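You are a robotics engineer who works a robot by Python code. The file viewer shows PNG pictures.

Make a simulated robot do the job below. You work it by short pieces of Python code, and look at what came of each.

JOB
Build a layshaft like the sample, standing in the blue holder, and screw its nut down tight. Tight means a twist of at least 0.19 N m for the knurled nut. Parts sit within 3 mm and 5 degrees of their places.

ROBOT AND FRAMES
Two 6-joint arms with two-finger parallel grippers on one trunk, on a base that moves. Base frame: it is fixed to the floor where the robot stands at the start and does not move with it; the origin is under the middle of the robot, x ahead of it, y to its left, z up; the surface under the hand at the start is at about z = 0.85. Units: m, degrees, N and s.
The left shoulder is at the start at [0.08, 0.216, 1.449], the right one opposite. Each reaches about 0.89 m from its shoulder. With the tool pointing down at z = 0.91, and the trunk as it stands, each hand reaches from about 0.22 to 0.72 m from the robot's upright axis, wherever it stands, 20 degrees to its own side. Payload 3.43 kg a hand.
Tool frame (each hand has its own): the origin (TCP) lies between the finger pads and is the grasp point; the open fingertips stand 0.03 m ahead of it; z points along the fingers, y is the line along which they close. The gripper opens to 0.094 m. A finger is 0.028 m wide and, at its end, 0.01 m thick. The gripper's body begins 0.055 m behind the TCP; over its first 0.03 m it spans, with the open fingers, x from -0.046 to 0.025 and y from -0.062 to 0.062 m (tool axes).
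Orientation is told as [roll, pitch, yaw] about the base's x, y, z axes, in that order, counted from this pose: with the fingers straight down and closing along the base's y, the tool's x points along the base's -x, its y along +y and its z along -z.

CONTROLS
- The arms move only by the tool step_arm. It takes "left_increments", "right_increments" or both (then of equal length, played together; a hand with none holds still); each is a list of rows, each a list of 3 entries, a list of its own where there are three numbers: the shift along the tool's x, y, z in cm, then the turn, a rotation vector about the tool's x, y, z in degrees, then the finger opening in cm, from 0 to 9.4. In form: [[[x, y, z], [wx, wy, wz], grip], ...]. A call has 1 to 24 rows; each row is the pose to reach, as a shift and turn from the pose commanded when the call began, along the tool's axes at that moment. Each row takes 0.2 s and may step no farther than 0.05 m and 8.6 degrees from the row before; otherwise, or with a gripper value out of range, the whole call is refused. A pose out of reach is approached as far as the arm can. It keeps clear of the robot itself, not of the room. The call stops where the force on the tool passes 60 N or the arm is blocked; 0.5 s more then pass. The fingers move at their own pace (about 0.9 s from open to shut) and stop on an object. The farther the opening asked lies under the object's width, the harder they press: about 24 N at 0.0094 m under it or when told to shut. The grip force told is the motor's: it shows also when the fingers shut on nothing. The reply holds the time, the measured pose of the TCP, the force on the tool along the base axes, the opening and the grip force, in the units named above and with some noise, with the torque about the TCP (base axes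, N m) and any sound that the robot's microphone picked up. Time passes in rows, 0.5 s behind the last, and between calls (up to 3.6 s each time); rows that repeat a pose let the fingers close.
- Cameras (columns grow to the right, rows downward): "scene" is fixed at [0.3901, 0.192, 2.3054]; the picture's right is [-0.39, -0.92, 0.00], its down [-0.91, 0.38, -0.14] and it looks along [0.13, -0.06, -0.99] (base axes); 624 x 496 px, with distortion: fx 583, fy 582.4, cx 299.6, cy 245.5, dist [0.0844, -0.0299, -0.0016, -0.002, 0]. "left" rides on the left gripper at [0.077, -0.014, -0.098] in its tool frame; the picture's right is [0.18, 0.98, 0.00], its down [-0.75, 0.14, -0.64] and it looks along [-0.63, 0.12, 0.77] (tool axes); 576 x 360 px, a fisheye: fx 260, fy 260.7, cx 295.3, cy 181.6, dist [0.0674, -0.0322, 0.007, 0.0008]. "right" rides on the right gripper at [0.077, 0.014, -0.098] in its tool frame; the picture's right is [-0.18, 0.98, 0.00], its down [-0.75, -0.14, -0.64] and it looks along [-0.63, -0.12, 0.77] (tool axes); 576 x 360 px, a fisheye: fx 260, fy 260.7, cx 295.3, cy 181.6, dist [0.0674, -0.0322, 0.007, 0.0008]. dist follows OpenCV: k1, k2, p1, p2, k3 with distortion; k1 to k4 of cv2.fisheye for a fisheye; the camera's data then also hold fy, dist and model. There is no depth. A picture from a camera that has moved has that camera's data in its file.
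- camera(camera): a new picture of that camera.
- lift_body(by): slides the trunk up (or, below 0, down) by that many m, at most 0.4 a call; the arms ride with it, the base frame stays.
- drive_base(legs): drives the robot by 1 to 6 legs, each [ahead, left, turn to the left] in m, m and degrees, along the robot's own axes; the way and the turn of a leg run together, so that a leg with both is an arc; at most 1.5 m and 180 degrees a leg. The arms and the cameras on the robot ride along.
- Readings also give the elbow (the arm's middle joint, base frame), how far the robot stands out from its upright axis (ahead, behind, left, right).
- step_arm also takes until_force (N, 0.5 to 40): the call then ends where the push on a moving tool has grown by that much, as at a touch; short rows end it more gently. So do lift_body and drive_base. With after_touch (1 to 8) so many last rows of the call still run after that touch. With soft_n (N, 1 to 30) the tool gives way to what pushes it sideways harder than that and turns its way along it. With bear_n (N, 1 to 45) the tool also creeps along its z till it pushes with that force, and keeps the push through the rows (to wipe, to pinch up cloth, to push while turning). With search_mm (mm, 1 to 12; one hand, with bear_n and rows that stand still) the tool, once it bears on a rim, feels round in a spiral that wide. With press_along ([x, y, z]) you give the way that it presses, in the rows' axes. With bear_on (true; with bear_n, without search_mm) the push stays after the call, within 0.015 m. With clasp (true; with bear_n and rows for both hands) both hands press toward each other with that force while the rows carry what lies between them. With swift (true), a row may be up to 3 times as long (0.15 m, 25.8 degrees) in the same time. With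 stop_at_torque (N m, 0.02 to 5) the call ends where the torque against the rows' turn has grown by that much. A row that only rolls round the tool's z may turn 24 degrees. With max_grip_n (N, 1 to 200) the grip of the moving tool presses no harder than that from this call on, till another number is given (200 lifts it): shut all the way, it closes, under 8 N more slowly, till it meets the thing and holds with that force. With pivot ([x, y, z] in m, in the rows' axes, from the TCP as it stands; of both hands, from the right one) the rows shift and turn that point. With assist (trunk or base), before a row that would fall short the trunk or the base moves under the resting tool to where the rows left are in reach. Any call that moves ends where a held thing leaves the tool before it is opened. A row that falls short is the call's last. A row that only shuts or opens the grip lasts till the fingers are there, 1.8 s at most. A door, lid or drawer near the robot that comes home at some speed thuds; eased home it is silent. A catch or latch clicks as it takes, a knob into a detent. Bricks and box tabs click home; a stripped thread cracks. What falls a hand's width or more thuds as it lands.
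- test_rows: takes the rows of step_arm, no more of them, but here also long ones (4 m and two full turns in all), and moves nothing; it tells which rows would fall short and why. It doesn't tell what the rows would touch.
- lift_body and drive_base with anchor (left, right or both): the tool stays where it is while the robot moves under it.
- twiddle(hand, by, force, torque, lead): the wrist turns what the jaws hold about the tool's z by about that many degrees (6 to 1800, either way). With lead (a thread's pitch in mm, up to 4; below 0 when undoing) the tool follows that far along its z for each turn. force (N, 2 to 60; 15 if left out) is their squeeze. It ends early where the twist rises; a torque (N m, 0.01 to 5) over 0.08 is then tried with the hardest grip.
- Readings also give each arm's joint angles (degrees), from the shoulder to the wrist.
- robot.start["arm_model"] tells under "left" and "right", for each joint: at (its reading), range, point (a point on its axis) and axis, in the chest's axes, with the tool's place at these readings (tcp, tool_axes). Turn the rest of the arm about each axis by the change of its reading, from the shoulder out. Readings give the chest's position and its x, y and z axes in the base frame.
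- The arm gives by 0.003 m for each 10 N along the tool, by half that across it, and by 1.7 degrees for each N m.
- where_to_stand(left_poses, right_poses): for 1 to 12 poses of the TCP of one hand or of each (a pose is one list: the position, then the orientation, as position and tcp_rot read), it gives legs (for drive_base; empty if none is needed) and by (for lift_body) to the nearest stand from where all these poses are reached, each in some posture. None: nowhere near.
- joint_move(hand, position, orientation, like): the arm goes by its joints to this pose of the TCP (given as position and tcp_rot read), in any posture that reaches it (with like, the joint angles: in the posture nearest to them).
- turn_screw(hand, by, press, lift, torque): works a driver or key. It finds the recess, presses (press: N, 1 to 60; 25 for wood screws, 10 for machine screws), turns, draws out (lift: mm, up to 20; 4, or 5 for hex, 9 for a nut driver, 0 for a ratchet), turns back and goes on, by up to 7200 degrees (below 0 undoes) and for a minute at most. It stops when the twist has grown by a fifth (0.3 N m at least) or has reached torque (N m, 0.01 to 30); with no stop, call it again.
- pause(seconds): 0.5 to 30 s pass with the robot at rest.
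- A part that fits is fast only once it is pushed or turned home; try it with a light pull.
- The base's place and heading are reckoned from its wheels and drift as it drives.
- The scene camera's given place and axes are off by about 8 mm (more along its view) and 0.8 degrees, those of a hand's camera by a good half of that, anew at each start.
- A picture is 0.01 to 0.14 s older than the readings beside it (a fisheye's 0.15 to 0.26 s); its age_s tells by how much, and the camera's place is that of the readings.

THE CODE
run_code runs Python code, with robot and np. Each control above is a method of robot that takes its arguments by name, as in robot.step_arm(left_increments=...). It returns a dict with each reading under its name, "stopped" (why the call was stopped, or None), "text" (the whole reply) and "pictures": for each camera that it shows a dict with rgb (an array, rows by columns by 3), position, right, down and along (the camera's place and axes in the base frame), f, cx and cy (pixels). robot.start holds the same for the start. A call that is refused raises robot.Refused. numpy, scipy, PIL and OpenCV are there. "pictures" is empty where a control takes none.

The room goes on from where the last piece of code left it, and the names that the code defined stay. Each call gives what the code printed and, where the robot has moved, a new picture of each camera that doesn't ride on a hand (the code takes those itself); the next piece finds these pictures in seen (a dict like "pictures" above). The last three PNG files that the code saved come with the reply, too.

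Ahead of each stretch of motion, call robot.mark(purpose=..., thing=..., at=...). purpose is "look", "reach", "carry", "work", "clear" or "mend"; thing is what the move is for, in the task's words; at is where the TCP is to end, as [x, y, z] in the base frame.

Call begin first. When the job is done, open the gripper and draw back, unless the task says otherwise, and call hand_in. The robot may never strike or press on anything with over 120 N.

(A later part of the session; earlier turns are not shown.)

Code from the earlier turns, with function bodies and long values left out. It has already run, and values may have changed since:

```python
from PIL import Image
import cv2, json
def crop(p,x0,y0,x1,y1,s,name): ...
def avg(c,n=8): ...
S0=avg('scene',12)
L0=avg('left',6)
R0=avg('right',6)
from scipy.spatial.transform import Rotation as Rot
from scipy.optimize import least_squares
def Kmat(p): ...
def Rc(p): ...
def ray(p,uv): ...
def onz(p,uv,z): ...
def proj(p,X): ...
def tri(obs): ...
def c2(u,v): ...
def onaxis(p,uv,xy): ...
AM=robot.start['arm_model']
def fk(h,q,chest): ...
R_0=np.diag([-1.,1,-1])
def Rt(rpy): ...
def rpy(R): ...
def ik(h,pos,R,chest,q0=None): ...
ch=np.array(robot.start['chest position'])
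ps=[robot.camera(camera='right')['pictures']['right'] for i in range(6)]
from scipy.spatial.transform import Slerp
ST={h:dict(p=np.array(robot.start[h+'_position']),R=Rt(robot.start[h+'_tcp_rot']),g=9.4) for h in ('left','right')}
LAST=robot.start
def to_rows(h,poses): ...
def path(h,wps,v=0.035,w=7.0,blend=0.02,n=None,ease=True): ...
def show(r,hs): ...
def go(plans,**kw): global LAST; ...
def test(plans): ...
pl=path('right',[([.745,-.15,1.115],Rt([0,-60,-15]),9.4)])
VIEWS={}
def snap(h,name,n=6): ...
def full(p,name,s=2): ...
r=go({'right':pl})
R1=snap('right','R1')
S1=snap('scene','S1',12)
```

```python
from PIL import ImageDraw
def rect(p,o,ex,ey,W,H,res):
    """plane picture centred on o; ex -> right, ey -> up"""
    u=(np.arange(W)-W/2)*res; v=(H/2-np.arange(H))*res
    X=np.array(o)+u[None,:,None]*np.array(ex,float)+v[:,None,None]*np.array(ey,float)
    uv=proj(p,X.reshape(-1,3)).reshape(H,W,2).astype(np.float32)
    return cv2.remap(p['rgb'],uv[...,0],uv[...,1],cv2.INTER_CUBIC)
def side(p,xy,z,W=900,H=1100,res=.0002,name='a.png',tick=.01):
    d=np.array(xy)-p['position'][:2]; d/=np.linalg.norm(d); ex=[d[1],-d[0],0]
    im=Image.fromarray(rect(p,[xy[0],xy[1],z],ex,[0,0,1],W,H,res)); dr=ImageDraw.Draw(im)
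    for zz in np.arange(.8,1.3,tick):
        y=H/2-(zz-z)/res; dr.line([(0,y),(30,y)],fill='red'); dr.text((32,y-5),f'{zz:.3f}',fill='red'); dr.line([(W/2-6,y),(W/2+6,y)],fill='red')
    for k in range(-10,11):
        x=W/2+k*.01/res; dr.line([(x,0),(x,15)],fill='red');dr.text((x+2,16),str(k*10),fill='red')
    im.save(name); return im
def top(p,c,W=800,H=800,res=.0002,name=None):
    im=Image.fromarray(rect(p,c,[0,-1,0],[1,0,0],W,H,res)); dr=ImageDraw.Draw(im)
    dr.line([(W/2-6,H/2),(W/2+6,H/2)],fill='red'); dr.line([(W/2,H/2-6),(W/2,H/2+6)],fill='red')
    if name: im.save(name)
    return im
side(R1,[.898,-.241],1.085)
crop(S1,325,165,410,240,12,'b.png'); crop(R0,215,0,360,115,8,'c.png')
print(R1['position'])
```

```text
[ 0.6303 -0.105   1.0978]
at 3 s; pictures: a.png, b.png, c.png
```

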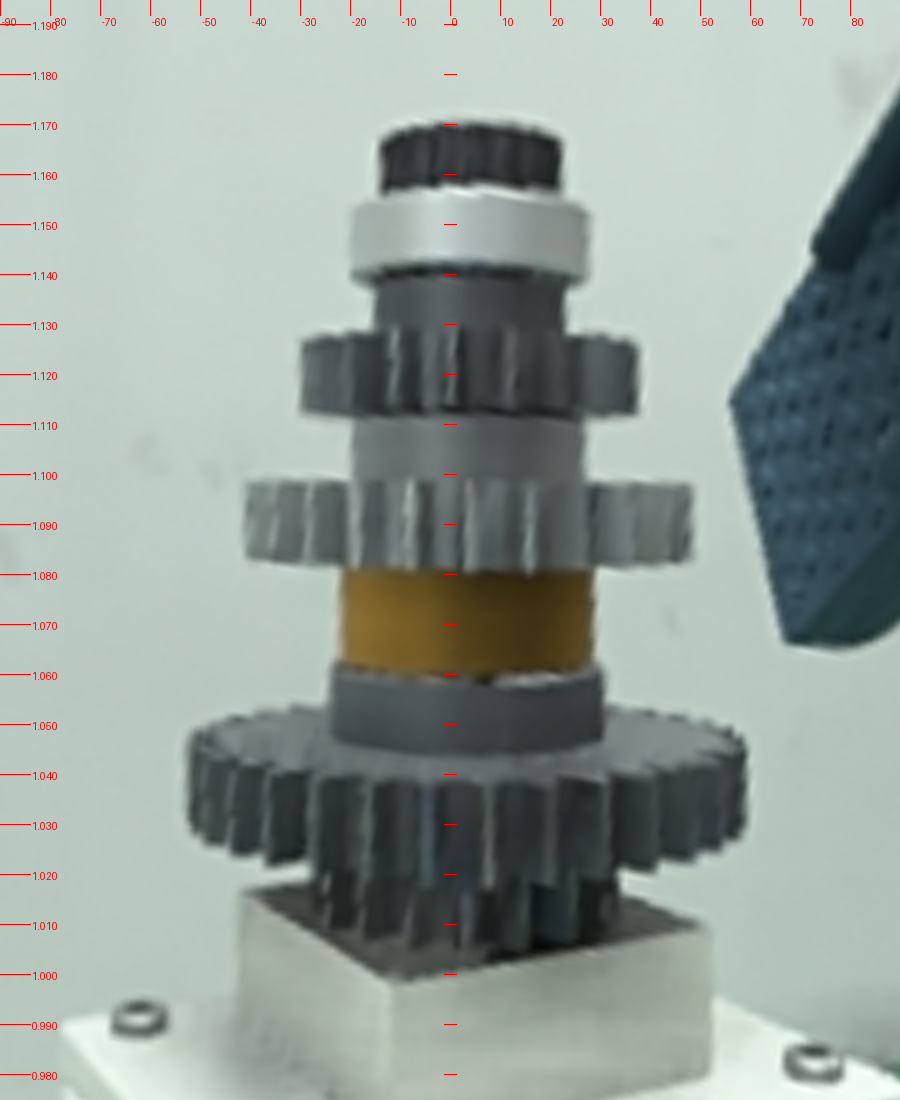

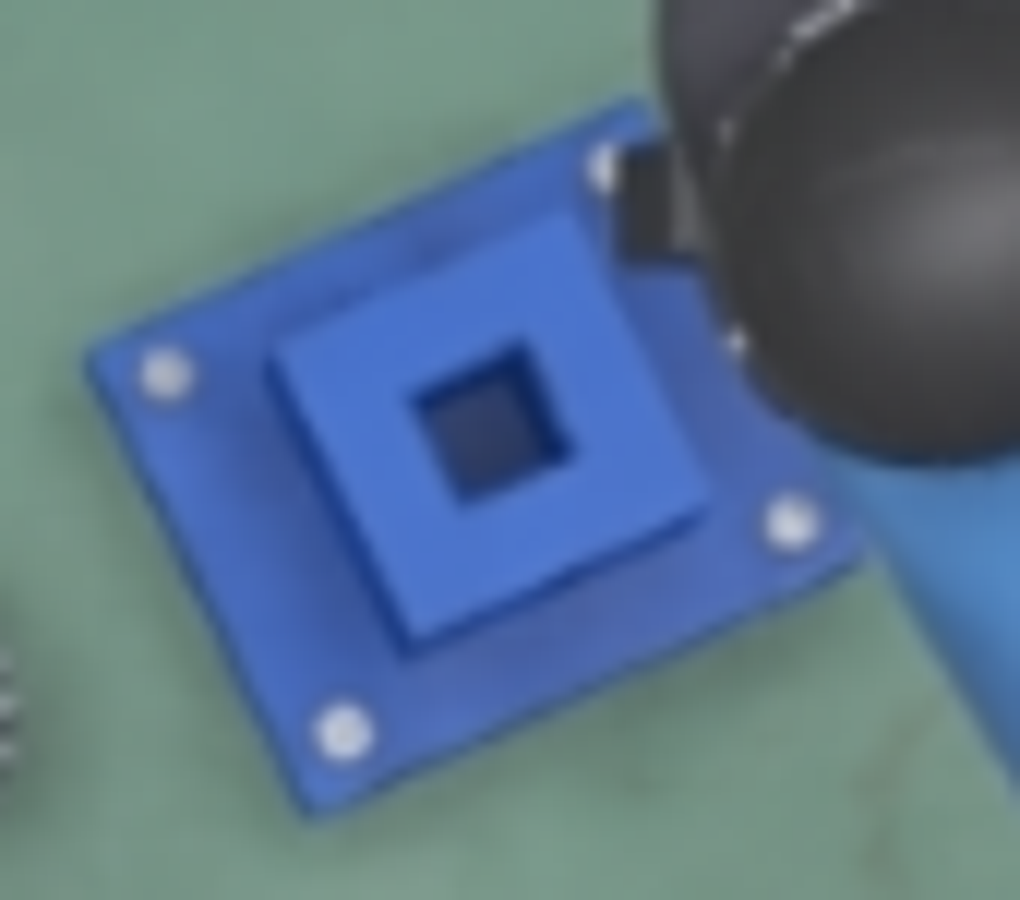

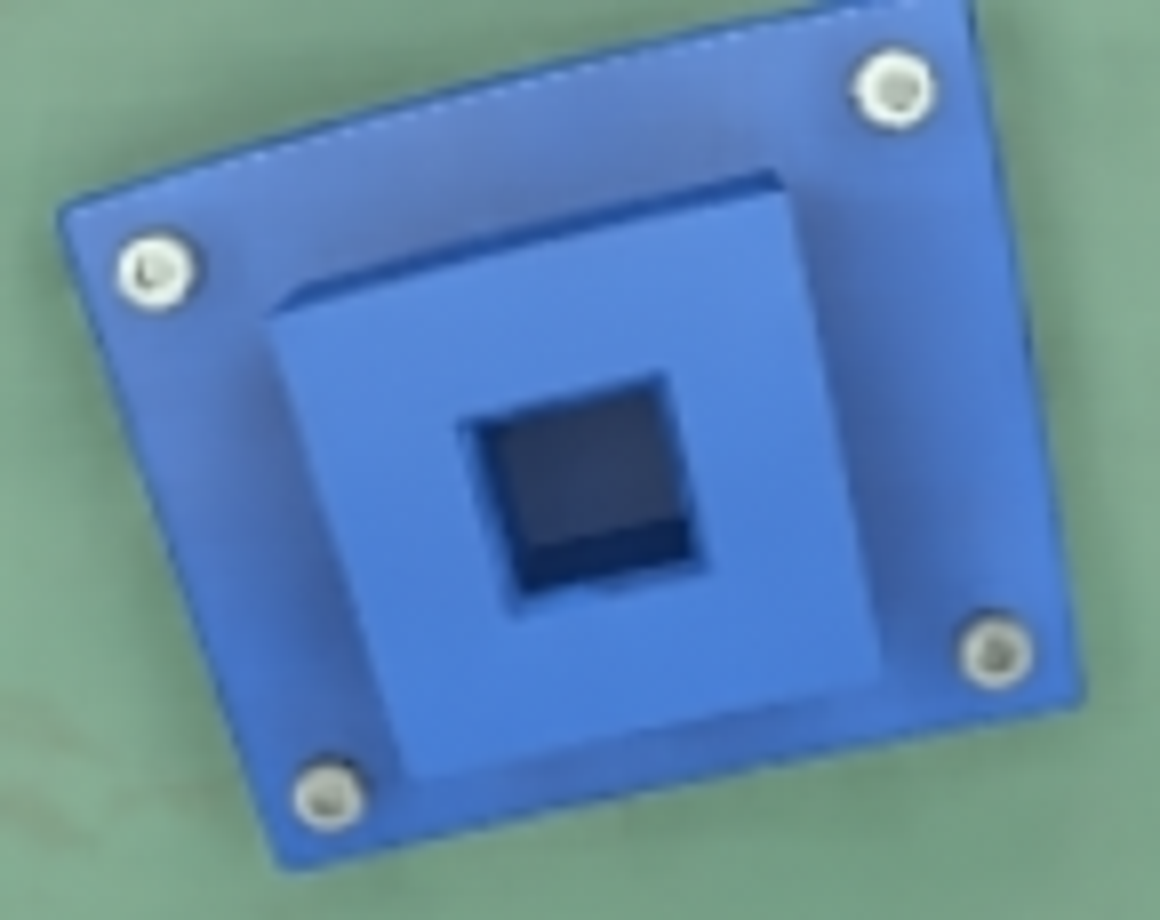

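```python
def sheet(items,name,r=12,s=12,cols=4,gain=False):
    """items: (pic,(u,v),label): patches centred on the given point, marked"""
    n=len(items); W=2*r*s; im=Image.new('RGB',(W*min(cols,n),W*((n+cols-1)//cols)))
    for i,(p,uv,lab) in enumerate(items):
        g=(np.arange(W)-W/2)/s
        mx,my=np.meshgrid(g+uv[0],g+uv[1])
        a=cv2.remap(p['rgb'],mx.astype(np.float32),my.astype(np.float32),cv2.INTER_CUBIC)
        if gain:
            lo,hi=np.percentile(a,[.5,99.5]); a=np.clip((a-lo)/(hi-lo+1)*255,0,255).astype(np.uint8)
        t=Image.fromarray(a); d=ImageDraw.Draw(t)
        for q in ([(-9,0),(-3,0)],[(3,0),(9,0)],[(0,-9),(0,-3)],[(0,3),(0,9)]): d.line([(W/2+x,W/2+y) for x,y in q],fill='red')
        d.text((3,3),f'{lab} {uv[0]:.1f},{uv[1]:.1f}',fill='yellow'); d.rectangle([0,0,W,W],outline='black')
        im.paste(t,(W*(i%cols),W*(i//cols)))
    im.save(name)
def totool(p,X): return (np.array(X)-p['tp'])@p['tR']
fing={'R0':[c2(779,193),c2(778,286),c2(408,256),c2(441,336)],'L0':[c2(763,286),c2(734,356),c2(432,230),c2(432,313)]}
for n,l in fing.items():
    p=VIEWS[n]
    for uv in l:
        d=ray(p,uv)[0]@p['tR']; o=totool(p,p['position']); print(n,o,o+d*(.03-o[2])/d[2])
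sheet([(VIEWS[n],uv,n) for n,l in fing.items() for uv in l],'a.png')
crop(S1,340,90,440,210,8,'b.png')
def enh(p,name,s=2):
    g=p['rgb'].astype(np.float32); g=g[...,1]-.6*g[...,0]
    e=cv2.GaussianBlur(g,(0,0),.9)-cv2.GaussianBlur(g,(0,0),8)
    im=Image.fromarray(np.clip(128+e*14,0,255).astype(np.uint8)); im.resize((im.width*s,im.height*s),Image.BICUBIC).save(name)
ims=[rect(p,[.7,.05,.85],[0,-1,0],[1,0,0],1100,600,.001) for p in (S1,L0,R0)]
Image.fromarray(np.vstack(ims)).save('c.png')
```

```text
R0 [ 0.077   0.0129 -0.0982] [0.0202 0.0532 0.03  ]
R0 [ 0.077   0.0129 -0.0982] [-0.0095  0.0532  0.03  ]
R0 [ 0.077   0.0129 -0.0982] [ 0.0204 -0.0508  0.03  ]
R0 [ 0.077   0.0129 -0.0982] [-0.0087 -0.0513  0.03  ]
L0 [ 0.0762 -0.0123 -0.0983] [0.0096 0.0514 0.03  ]
L0 [ 0.0762 -0.0123 -0.0983] [-0.0173  0.0519  0.03  ]
L0 [ 0.0762 -0.0123 -0.0983] [ 0.0097 -0.0446  0.03  ]
L0 [ 0.0762 -0.0123 -0.0983] [-0.0183 -0.0444  0.03  ]
at 3 s; pictures: a.png, b.png, c.png
```

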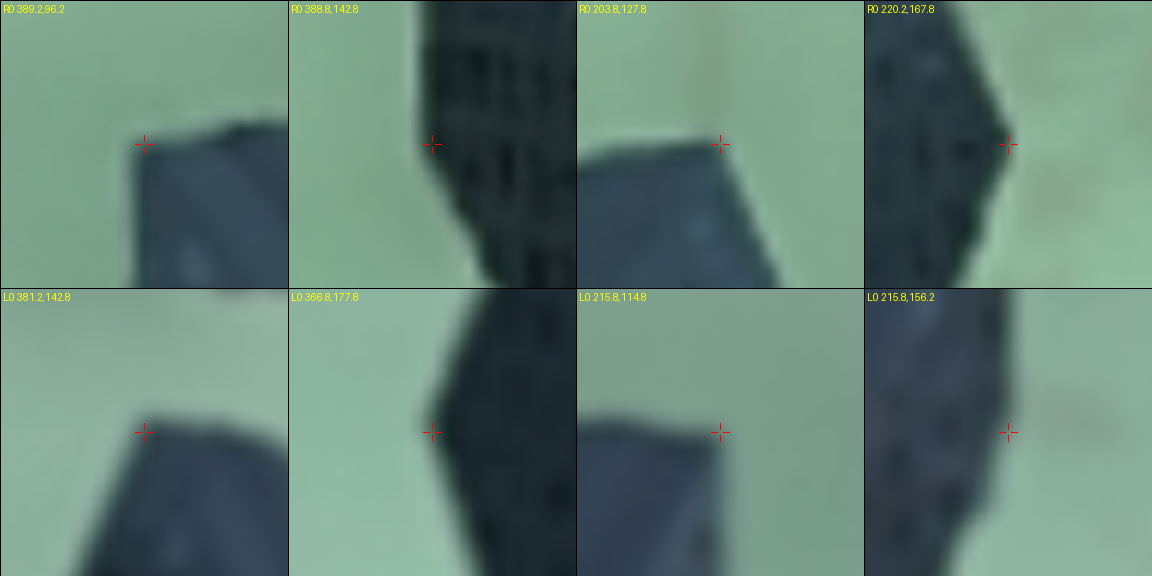

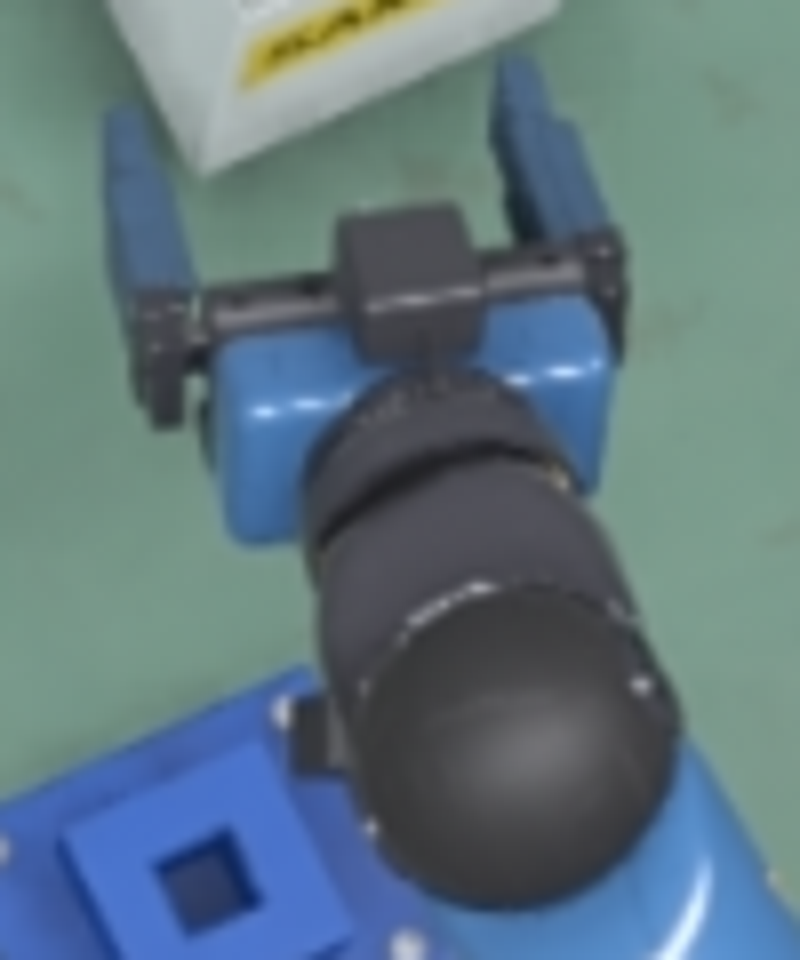

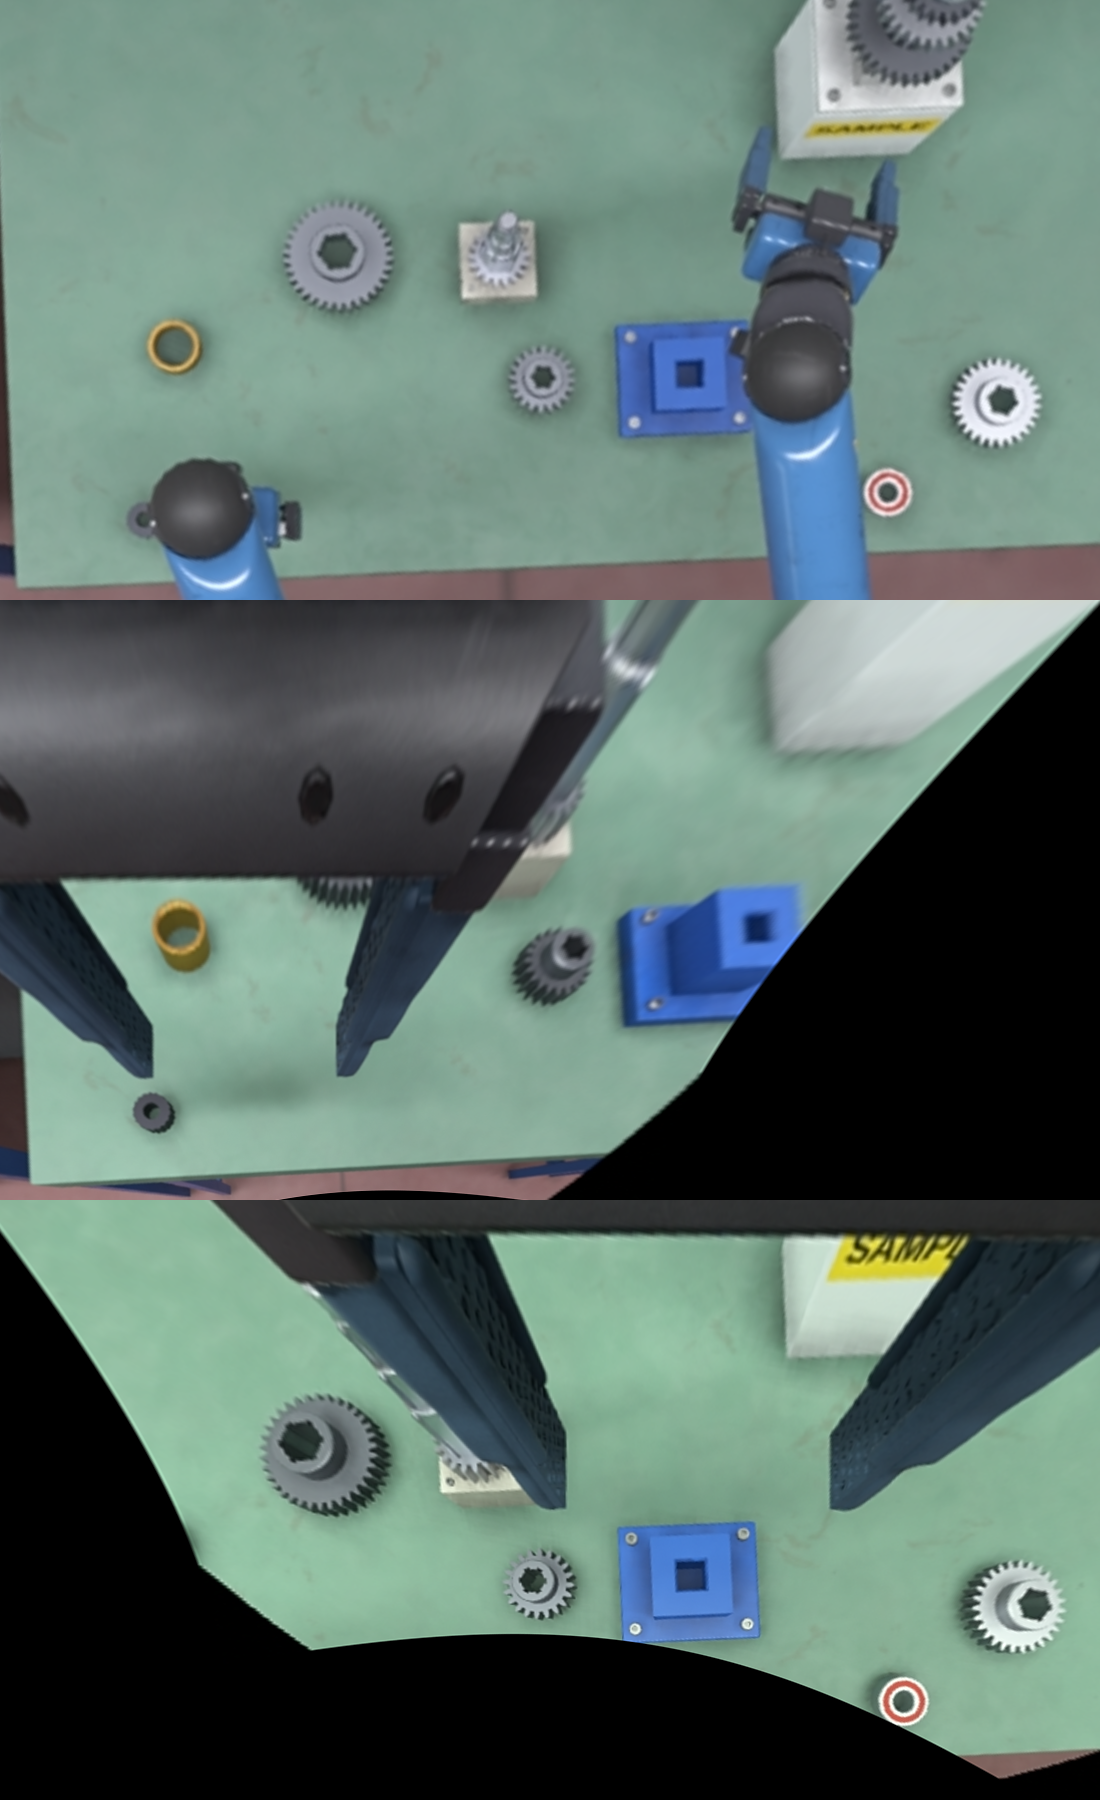

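```python
def cc(x0,y0,s): return lambda u,v:(x0+(u+.5)/s-.5,y0+(v+.5)/s-.5)
OBS=[]  # (view, feature, uv, sigma)
def add(v,f,uv,s=.4):
    global OBS
    OBS=[o for o in OBS if not(o[0]==v and o[1]==f)]+[(v,f,np.array(uv,float),s)]
a=cc(325,165,12)
for f,uv in dict(hs_pp=(166,375),hs_mp=(344,731),hs_mm=(791,522)).items(): add('S1',f,a(*uv),.15)
for f,uv in dict(hb_pp=(274,346),hb_pm=(569,208),hb_mm=(711,502),hb_mp=(416,642),hh=(494,421)).items(): add('S1',f,a(*uv),.3)
a=cc(215,0,8)
for f,uv in dict(hs_mm=(156,271),hs_mp=(895,89),hs_pp=(995,653),hs_pm=(329,797)).items(): add('R0',f,a(*uv),.25)
for f,uv in dict(hb_mm=(268,319),hb_mp=(789,190),hb_pp=(882,677),hb_pm=(409,783),hh=(587,496)).items(): add('R0',f,a(*uv),.4)
a=cc(0,110,5)
for f,uv in dict(hs_mp=(147,163),hs_pp=(248,379),hb_mp=(75,232),hb_pp=(163,405),hb_pm=(52,390),hh=(62,313),small=(372,339),shtop=(418,1040)).items(): add('L0',f,a(*uv),.6)
a=cc(150,150,5)
for f,uv in dict(big=(349,296),small=(817,367),spacer=(113,591),st_pp=(551,158),st_pm=(683,99),st_mm=(745,227),st_mp=(612,288)).items(): add('S1',f,a(*uv),.25)
add('S1','shtop',cc(260,160,20)(343,262),.25)
a=cc(370,0,5)
for f,uv in dict(small=(209,210),big=(775,613),st_mp=(483,497)).items(): add('R0',f,a(*uv),.4)
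a=cc(50,0,4)
for f,uv in dict(bearing=(245,72),mid=(114,426)).items(): add('R0',f,a(*uv),.4)
add('S1','mid',c2(965,327),.3); add('S1','bearing',c2(913,425),.3); add('S1','nut',c2(373,676),.6)
add('L0','spacer',c2(652,450),.5); add('L0','nut',c2(787,232),.5)
a=cc(335,0,9)
for f,uv in dict(ss_pp=(209,465),ss_mp=(351,743),ss_mm=(709,577)).items(): add('S1',f,a(*uv),.25)
for f,uv in dict(ss_pp=(607,96),ss_mp=(540,52),ss_mm=(377,121)).items(): add('R1',f,c2(*uv),.5)
for f,uv in zip(['f_pp','f_mp','f_pm','f_mm'],[(388.2,96.2),(387.8,142.8),(204.0,127.5),(220.6,167.8)]): add('R0',f,uv,.4)
for f,uv in zip(['f_pp','f_mp','f_pm','f_mm'],[(381.0,141.4),(366.3,177.0),(216.2,114.3),(216.2,155.8)]): add('L0',f,uv,.4)
for f,uv in zip(['b0','b1','b2','b3'],[(234,556),(352,560),(787,526),(960,491)]): add('R0',f,c2(*uv),.5)
for f,uv in zip(['b0','b1','b2','b3'],[(326,503),(462,525),(785,551),(885,551)]): add('L0',f,c2(*uv),.5)
for n in ['L0','R0','R1']:
    p=VIEWS[n]; print(n,totool(p,p['position']),p['along']@p['tR'],p['right']@p['tR'])
sheet([(VIEWS[v],uv,v+f) for v,f,uv,s in OBS if v=='S1'],'a.png',r=12,s=8,cols=6)
sheet([(VIEWS[v],uv,v+f) for v,f,uv,s in OBS if v[0]=='R' and f[0]!='f'],'b.png',r=18,s=6,cols=6,gain=True)
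sheet([(VIEWS[v],uv,v+f) for v,f,uv,s in OBS if v[0]=='L' and f[0]!='f'],'c.png',r=20,s=6,cols=5,gain=True)
```

```text
L0 [ 0.0762 -0.0123 -0.0983] [-0.6299  0.1156  0.768 ] [0.1834 0.983  0.0024]
R0 [ 0.077   0.0129 -0.0982] [-0.6313 -0.1187  0.7664] [-0.1856  0.9826 -0.0007]
R1 [ 0.0759  0.0141 -0.0989] [-0.6305 -0.12    0.767 ] [-0.1852  0.9827  0.0015]
at 3 s; pictures: a.png, b.png, c.png
```

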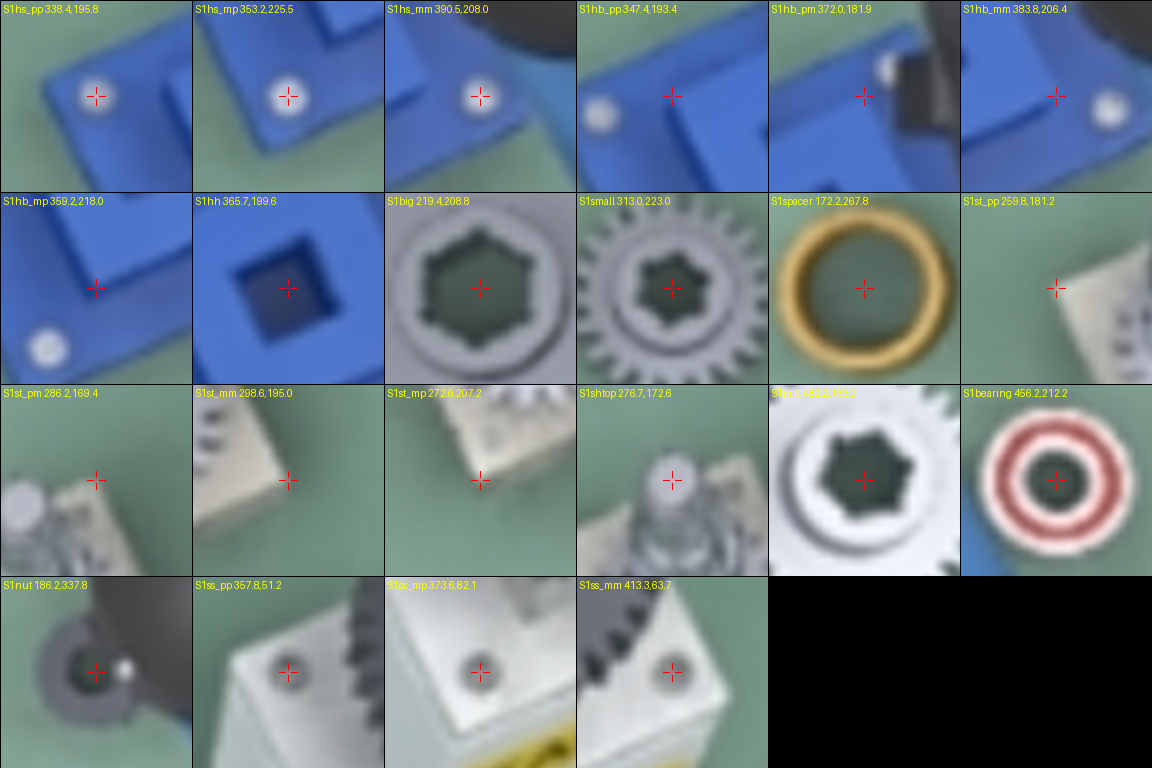

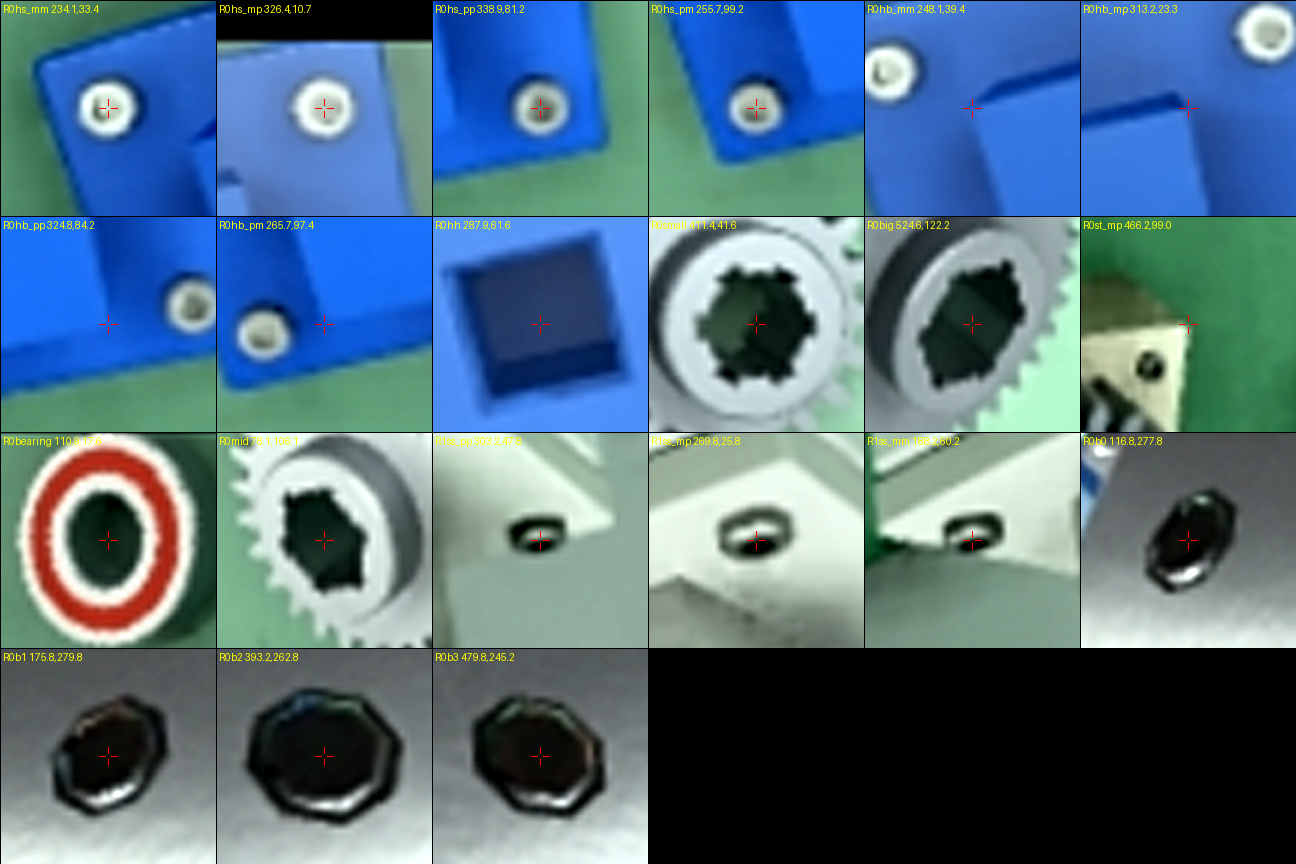

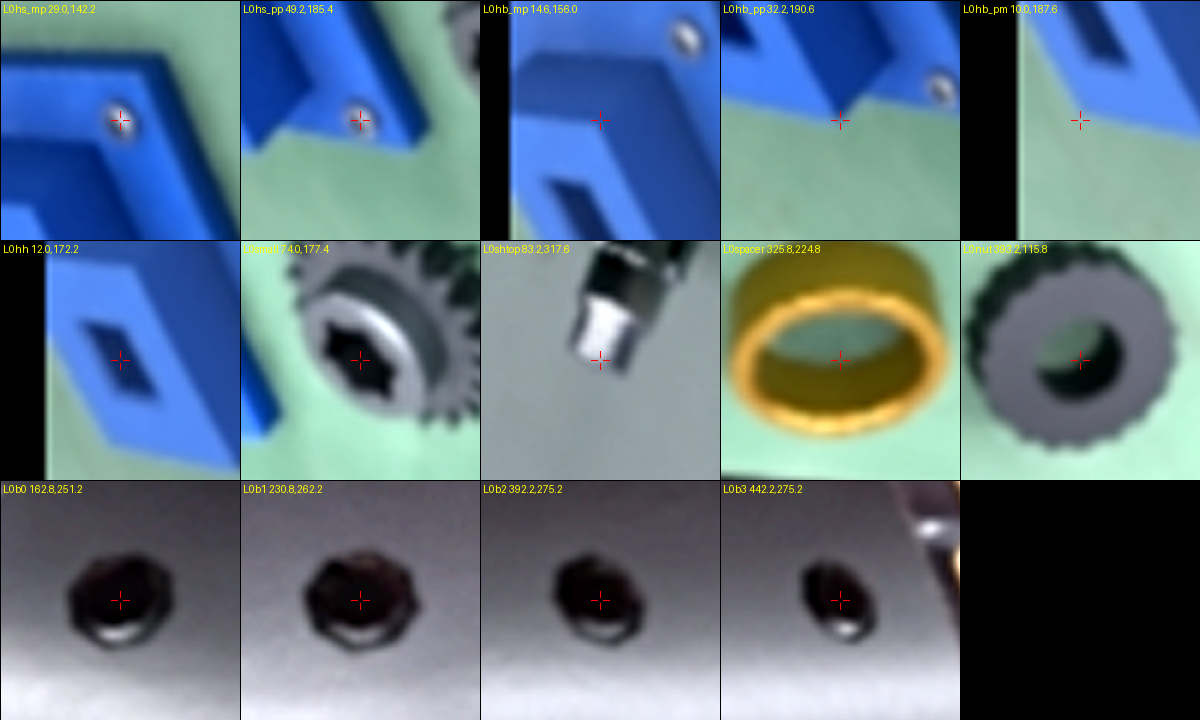

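```python
add('S1','nut',(185.5,337.3),.4); add('L0','nut',(393.2,116.0),.4); add('L0','spacer',(325.5,225.3),.4)
add('R0','b0',(117.1,277.8),.4);add('R0','b1',(175.9,279.5),.4);add('L0','b1',(231.0,262.3),.4);add('L0','b2',(391.9,275.2),.4);add('L0','b3',(442.0,275.4),.4)
def orth(M):
    U,_,Vt=np.linalg.svd(M); return U@Vt
MOUNT={}
for h,sg in (('left',-1),('right',1)):
    al=np.array([-.6305,-.1185*sg,.7671]); ri=np.array([-.1847*sg,.9828,0]); MOUNT[h]=(np.array([.0768,.0136*sg,-.0982]),orth(np.stack([ri,np.cross(al,ri),al],1)))
PR={} # name:(value, prior, sigma)
def par(n,v,s): v=np.atleast_1d(np.array(v,float)); PR[n]=[v.copy(),v.copy(),np.ones(len(v))*s]
par('cam_scene',[0]*6,np.array([.006,.006,.012,.01,.01,.01]))
for h in('left','right'): par('cam_'+h,[0]*6,np.array([.004,.004,.006,.007,.007,.007]))
par('H',[.62,-.082,.04],1);par('hs',[.042,.052,.862],1);par('hb',[.035,.889],1);par('S',[.898,-.241,.995],1)
par('St',[.732,.104,.04,.036,.885],1);par('shz',1.023,1);par('tz',.85,.01)
HT=dict(big=.030,small=.028,mid=.028,bearing=.014,spacer=.020,nut=.012)
for n,v in dict(big=[.741,.261],small=[.618,.06],mid=[.594,-.389],bearing=[.507,-.282],spacer=[.652,.423],nut=[.48,.454]).items(): par(n,v,1); par('h_'+n,HT[n],.001)
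par('fing',[.0135,.003,.03,0],np.array([.001,.002,.0005,.0003])); par('bolt',[.025,-.065,-.04,-.02,.02,.04],.02)
SG={'p':1,'m':-1}
def r2(a,v): return np.array([np.cos(a)*v[0]-np.sin(a)*v[1],np.sin(a)*v[0]+np.cos(a)*v[1]])
def feat(f,V,p=None):
    if f[:3]=='hs_': return np.r_[V['H'][:2]+r2(V['H'][2],[SG[f[3]]*V['hs'][0],SG[f[4]]*V['hs'][1]]),V['hs'][2]]
    if f[:3]=='ss_': return np.r_[V['S'][:2]+r2(V['H'][2],[SG[f[3]]*V['hs'][0],SG[f[4]]*V['hs'][1]]),V['S'][2]]
    if f[:3]=='hb_': return np.r_[V['H'][:2]+r2(V['H'][2],[SG[f[3]]*V['hb'][0],SG[f[4]]*V['hb'][0]]),V['hb'][1]]
    if f[:3]=='st_': return np.r_[V['St'][:2]+r2(V['St'][2],[SG[f[3]]*V['St'][3],SG[f[4]]*V['St'][3]]),V['St'][4]]
    if f=='hh': return np.r_[V['H'][:2],V['hb'][1]]
    if f=='shtop': return np.r_[V['St'][:2],V['shz']]
    if f in HT: return np.r_[V[f],V['tz']+V['h_'+f]]
    if f[:2]=='f_': return p['cp']+p['cR']@np.array([V['fing'][3]+SG[f[2]]*V['fing'][0],SG[f[3]]*(p['open']/2+V['fing'][1]),V['fing'][2]])
    if f in('b0','b1','b2','b3'): return p['cp']+p['cR']@np.array([V['bolt'][0],V['bolt'][2+int(f[1])],V['bolt'][1]])
    return V[f]
def cal(p,V=None,name=None):
    if isinstance(p,str): name=p; p=VIEWS[p]
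    V=V or {k:v[0] for k,v in PR.items()}
    q=dict(p); R=orth(Rc(p)); o=np.array(p['position']); h=p.get('hand','scene')
    if h!='scene':
        q['cR']=R@MOUNT[h][1].T; q['cp']=o-q['cR']@MOUNT[h][0]
        if name and 'v_'+name in V:
            e=V['v_'+name]; q['cR']=Rot.from_rotvec(e[3:]).as_matrix()@q['cR']; q['cp']=q['cp']+e[:3]
            R=q['cR']@MOUNT[h][1]; o=q['cp']+q['cR']@MOUNT[h][0]
    d=V['cam_'+h]; q['position']=o+R@d[:3]; R=R@Rot.from_rotvec(d[3:]).as_matrix()
    if 'in_'+h in V:
        k=V['in_'+h]; q['f']=p['f']*(1+k[0]); q['fy']=p['fy']*(1+k[0]); q['cx']=p['cx']+k[1]; q['cy']=p['cy']+k[2]
    q['right'],q['down'],q['along']=R.T; return q
def ba(verbose=True):
    vs=sorted({o[0] for o in OBS})
    for v in vs:
        if v[0]!='S' and 'v_'+v not in PR: par('v_'+v,[0]*6,np.array([.0004]*3+[.001]*3))
    ks=list(PR); ix=np.cumsum([0]+[len(PR[k][0]) for k in ks]); x0=np.concatenate([PR[k][0] for k in ks]); xp=np.concatenate([PR[k][1] for k in ks]); sg=np.concatenate([PR[k][2] for k in ks])
    def f(x):
        V={k:x[ix[i]:ix[i+1]] for i,k in enumerate(ks)}; out=[]
        for v in vs:
            p=cal(v,V); ob=[o for o in OBS if o[0]==v]
            out.append(((proj(p,[feat(o[1],V,p) for o in ob])-np.array([o[2] for o in ob]))/np.array([o[3] for o in ob])[:,None]).ravel())
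        return np.r_[np.concatenate(out),(x-xp)/sg]
    s=least_squares(f,x0,x_scale=np.minimum(sg,.005),loss='soft_l1',f_scale=2.)
    sd=np.sqrt(np.diag(np.linalg.inv(s.jac.T@s.jac)))
    for i,k in enumerate(ks):
        PR[k][0]=s.x[ix[i]:ix[i+1]]
        if verbose and k[:2] not in('h_','t_'): print(k,PR[k][0],'+-',sd[ix[i]:ix[i+1]])
    ob=[o for v in vs for o in OBS if o[0]==v]; e=s.fun[:2*len(ob)].reshape(-1,2)
    print('rms',np.sqrt((e**2).mean()),'cost',s.cost,[(o[0],o[1],(q*o[3]).round(1).tolist()) for o,q in zip(ob,e) if np.abs(q).max()>2])
ba()
```

```text
cam_scene [ 0.0035 -0.0016  0.0092  0.0031  0.003  -0.0055] +- [0.0044 0.0044 0.0027 0.0031 0.003  0.0015]
cam_left [-0.0014 -0.0029 -0.0059 -0.0044 -0.0049  0.0055] +- [0.0004 0.0007 0.0019 0.0033 0.0024 0.0013]
cam_right [ 0.0001  0.0029  0.0121 -0.0003 -0.0024 -0.0048] +- [0.0004 0.0006 0.0017 0.0031 0.0022 0.0012]
H [ 0.6239 -0.0902  0.0472] +- [0.0013 0.0006 0.0022]
hs [0.042  0.052  0.8656] +- [0.0002 0.0002 0.0018]
hb [0.0339 0.8901] +- [0.0002 0.0019]
S [ 0.9014 -0.2469  0.9953] +- [0.0013 0.0009 0.001 ]
St [0.7348 0.0953 0.0448 0.0361 0.881 ] +- [0.0016 0.0006 0.0064 0.0002 0.0022]
shz [1.0251] +- [0.0019]
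tz [0.8496] +- [0.002]
big [0.742  0.2515] +- [0.0018 0.0009]
small [0.6215 0.0505] +- [0.0014 0.0006]
mid [ 0.6006 -0.3977] +- [0.0014 0.0017]
bearing [ 0.5125 -0.2912] +- [0.0012 0.0013]
spacer [0.6512 0.4114] +- [0.0018 0.001 ]
nut [0.4826 0.442 ] +- [0.0015 0.0011]
fing [ 0.014   0.0018  0.03   -0.    ] +- [0.0002 0.0006 0.0005 0.0003]
bolt [ 0.0243 -0.0659 -0.0403 -0.0221  0.0221  0.0404] +- [0.0007 0.0012 0.0008 0.0005 0.0004 0.0007]
v_L0 [-0.0001  0.      0.0002  0.0001 -0.0001 -0.0001] +- [0.0004 0.0004 0.0004 0.001  0.001  0.001 ]
v_R0 [ 0.0001  0.0001 -0.0002  0.0002 -0.     -0.    ] +- [0.0004 0.0004 0.0004 0.001  0.001  0.0009]
v_R1 [ 0.     -0.0001  0.     -0.0001 -0.     -0.0001] +- [0.0004 0.0004 0.0004 0.001  0.001  0.001 ]
rms 0.5550382516725962 cost 24.29726795176545 [('L0', 'hb_pm', [0.5, -1.4])]
at 3 s; pictures: none, as the robot has not moved
```

```python
def G(k): return PR[k][0]
def F(f): return feat(f,{k:v[0] for k,v in PR.items()})
def samp(p,X,img=None):
    sh=X.shape[:-1]; uv=proj(p,X.reshape(-1,3)).astype(np.float32).reshape(sh+(2,))
    img=p['rgb'].astype(np.float32).mean(2) if img is None else img
    return cv2.remap(img,uv[...,0],uv[...,1],cv2.INTER_CUBIC)
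def hexphase(p,c,r0,r1,m=6):
    th=np.radians(np.arange(360)); rr=np.linspace(r0,r1,30)
    X=np.array(c)+np.stack([rr[:,None]*np.cos(th),rr[:,None]*np.sin(th),0*rr[:,None]*th],-1)
    g=samp(p,X).mean(0); z=(-g*np.exp(1j*m*th)).mean()
    return round(float(np.degrees(np.angle(z))/m%(360/m)),2),round(float(abs(z)),1)
ims=[]
for n,vs,r0,r1 in [('big',['S1','R0'],.015,.023),('mid',['S1','R0'],.012,.019),('small',['S1','R0','L0'],.009,.016)]:
    for v in vs:
        print(n,v,'corner at',hexphase(cal(v),F(n),r0,r1)); ims.append(np.array(top(cal(v),F(n),400,400,.00016)))
ims.append(np.array(top(cal('R0'),F('hh'),400,400,.00016)))
Image.fromarray(np.vstack([np.hstack(ims[:4]),np.hstack(ims[4:])])).save('a.png')
side(cal('L0'),G('St')[:2],.95,600,1000,name='b.png'); side(cal('R1'),G('S')[:2],1.09,700,1000,name='c.png')
```

```text
big S1 corner at (37.28, 6.7)
big R0 corner at (36.9, 7.2)
mid S1 corner at (18.43, 10.3)
mid R0 corner at (19.17, 12.1)
small S1 corner at (28.17, 7.1)
small R0 corner at (27.75, 10.3)
small L0 corner at (27.83, 4.4)
at 3 s; pictures: a.png, b.png, c.png
```

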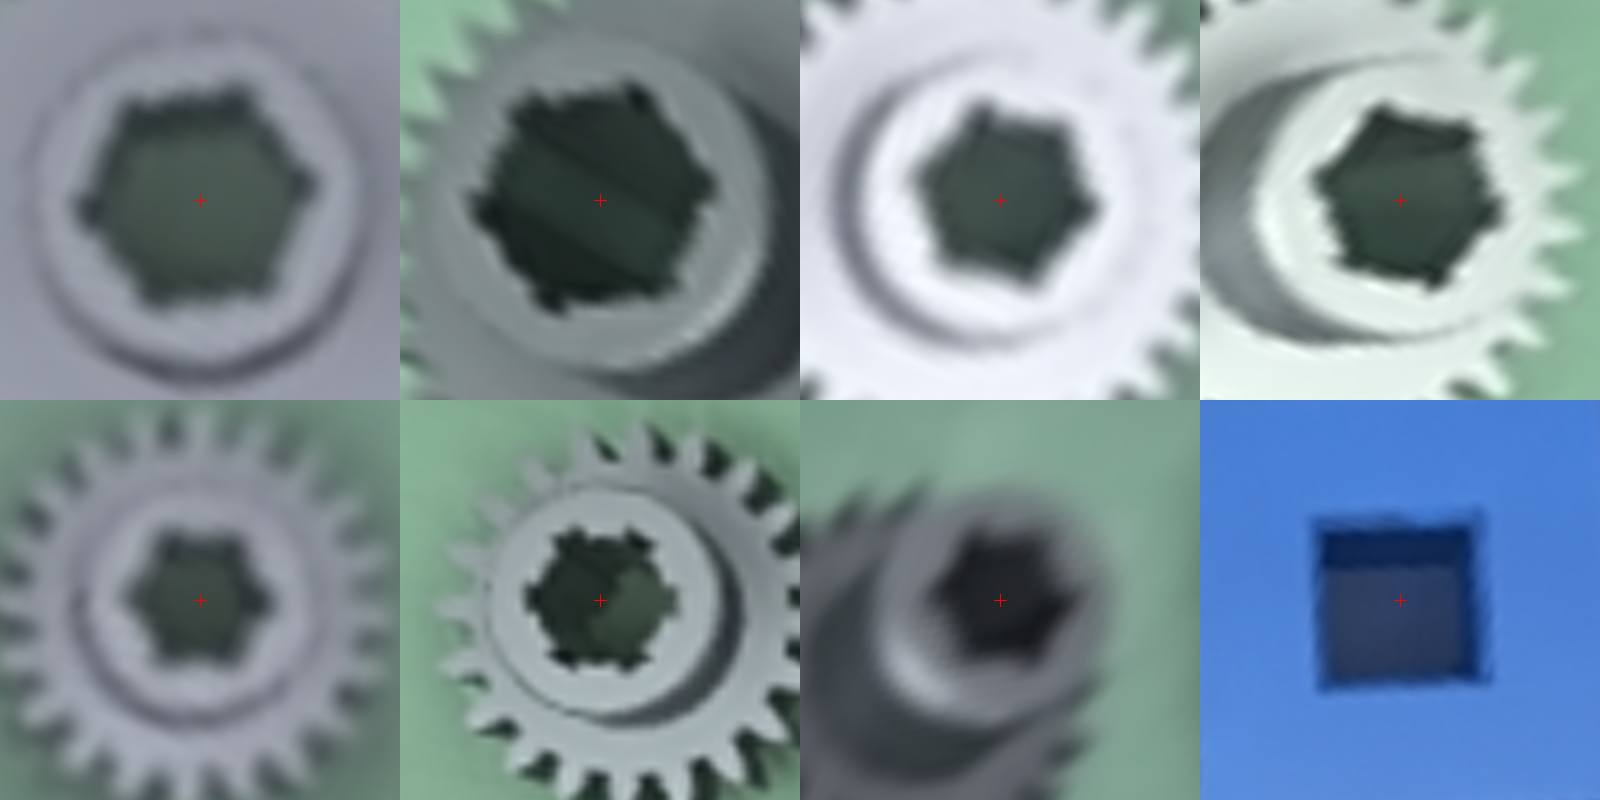

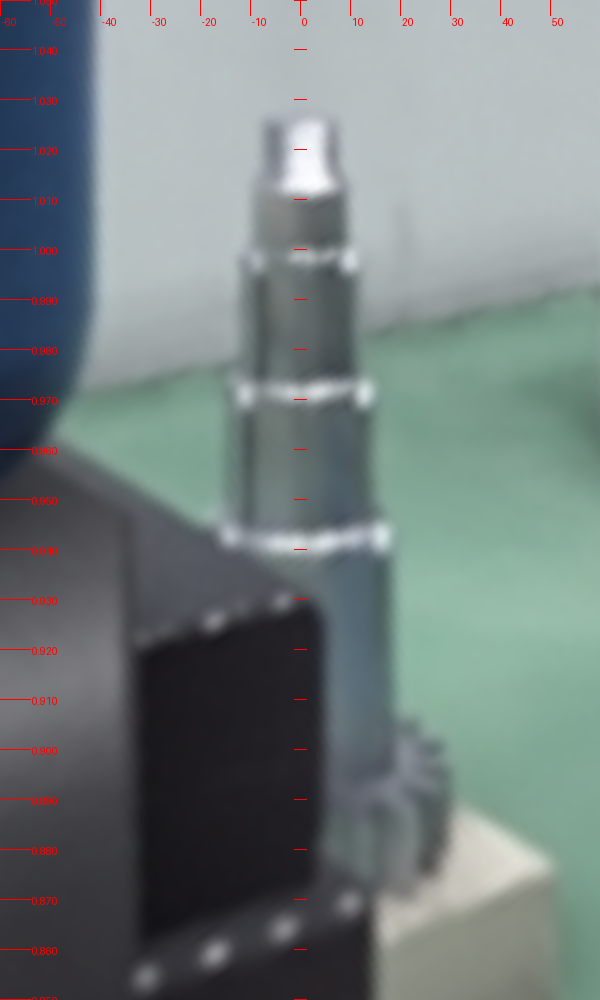

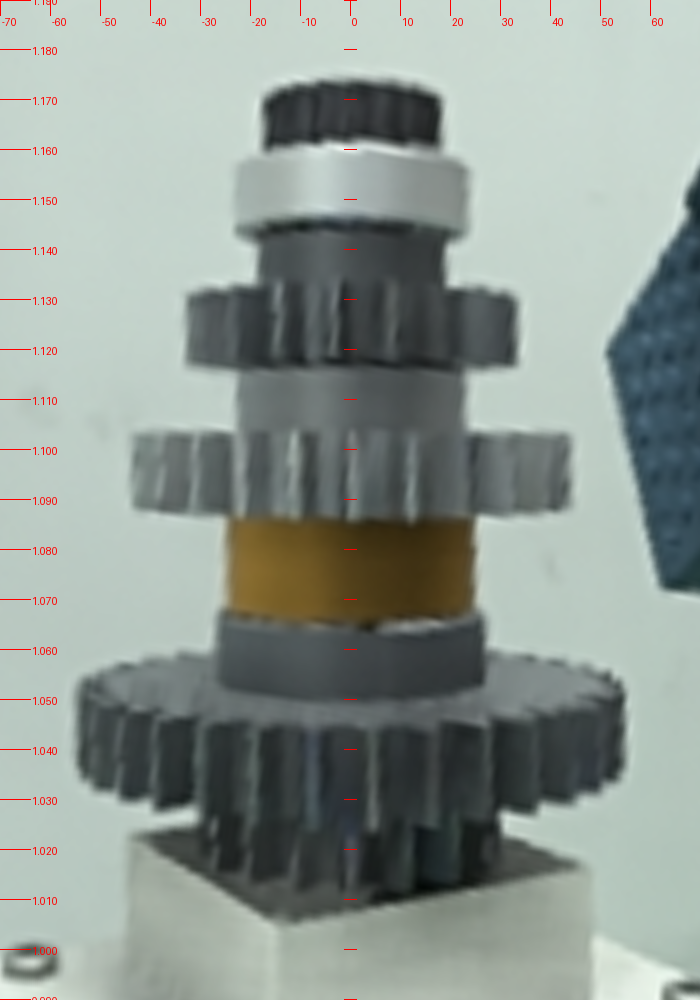

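```python
pr=path('right',[([.6006,-.3977,.985],Rt([0,0,0]),7.4)])
RS=Rt([0,-45,-27.4]); gS=np.r_[G('St')[:2],.928]-RS@[0,0,.014]
pl=path('left',[(gS-RS@[0,0,.085],RS,7.0)])
test({'right':pr}); test({'left':pl})
robot.mark(purpose='reach',thing='middle gear',at=pr[-1][0].tolist())
go({'right':pr})
robot.mark(purpose='reach',thing='shaft',at=gS.tolist())
go({'left':pl})
R2=snap('right','R2'); L1=snap('left','L1'); S2=snap('scene','S2',12); full(R2,'a.png'); full(L1,'b.png')
for n in ('R2','L1'):
    p=cal(n); print(n,p['cmd']['p'],p['tp'],p['cp'],rpy(p['cR']))
```

```text
11 rows: every row is in reach
10 rows: every row is in reach
stopped: None | clock 5.4 | chest [0.0006, -0.0005, 1.4489]
right p [0.6006, -0.3991, 0.9851] rot [-0.1, 0.1, -0.1] F [-0.4, 0.2, 1.0] T [-0.01, 0.02, -0.03] open 0.0749 grip 0.1 q [19.4, 34.0, 0.0, 66.6, 0.0, -100.6, -19.2]
right joints allow a turn about the tool's z of : [190.0, -150.0]
stopped: None | clock 7.9 | chest [0.0007, -0.0006, 1.4489]
left p [0.6715, 0.1266, 0.9999] rot [0.1, -45.1, -27.5] F [-0.4, 0.5, 0.9] T [0.0, 0.04, -0.01] open 0.0711 grip 0.0 q [-2.8, 17.6, 0.0, 84.5, 19.6, -61.1, -27.8]
left joints allow a turn about the tool's z of : [140.0, -200.0]
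R2 [ 0.6006 -0.3977  0.985 ] [ 0.6009 -0.3988  0.9851] [ 0.6012 -0.3979  0.986 ] [-0.0502 -0.072  -0.092 ]
L1 [0.6726 0.1275 0.998 ] [0.6715 0.1266 0.9999] [0.6718 0.1268 1.0004] [  0.2404 -45.1552 -27.52  ]
at 8 s; pictures: scene, a.png, b.png
```

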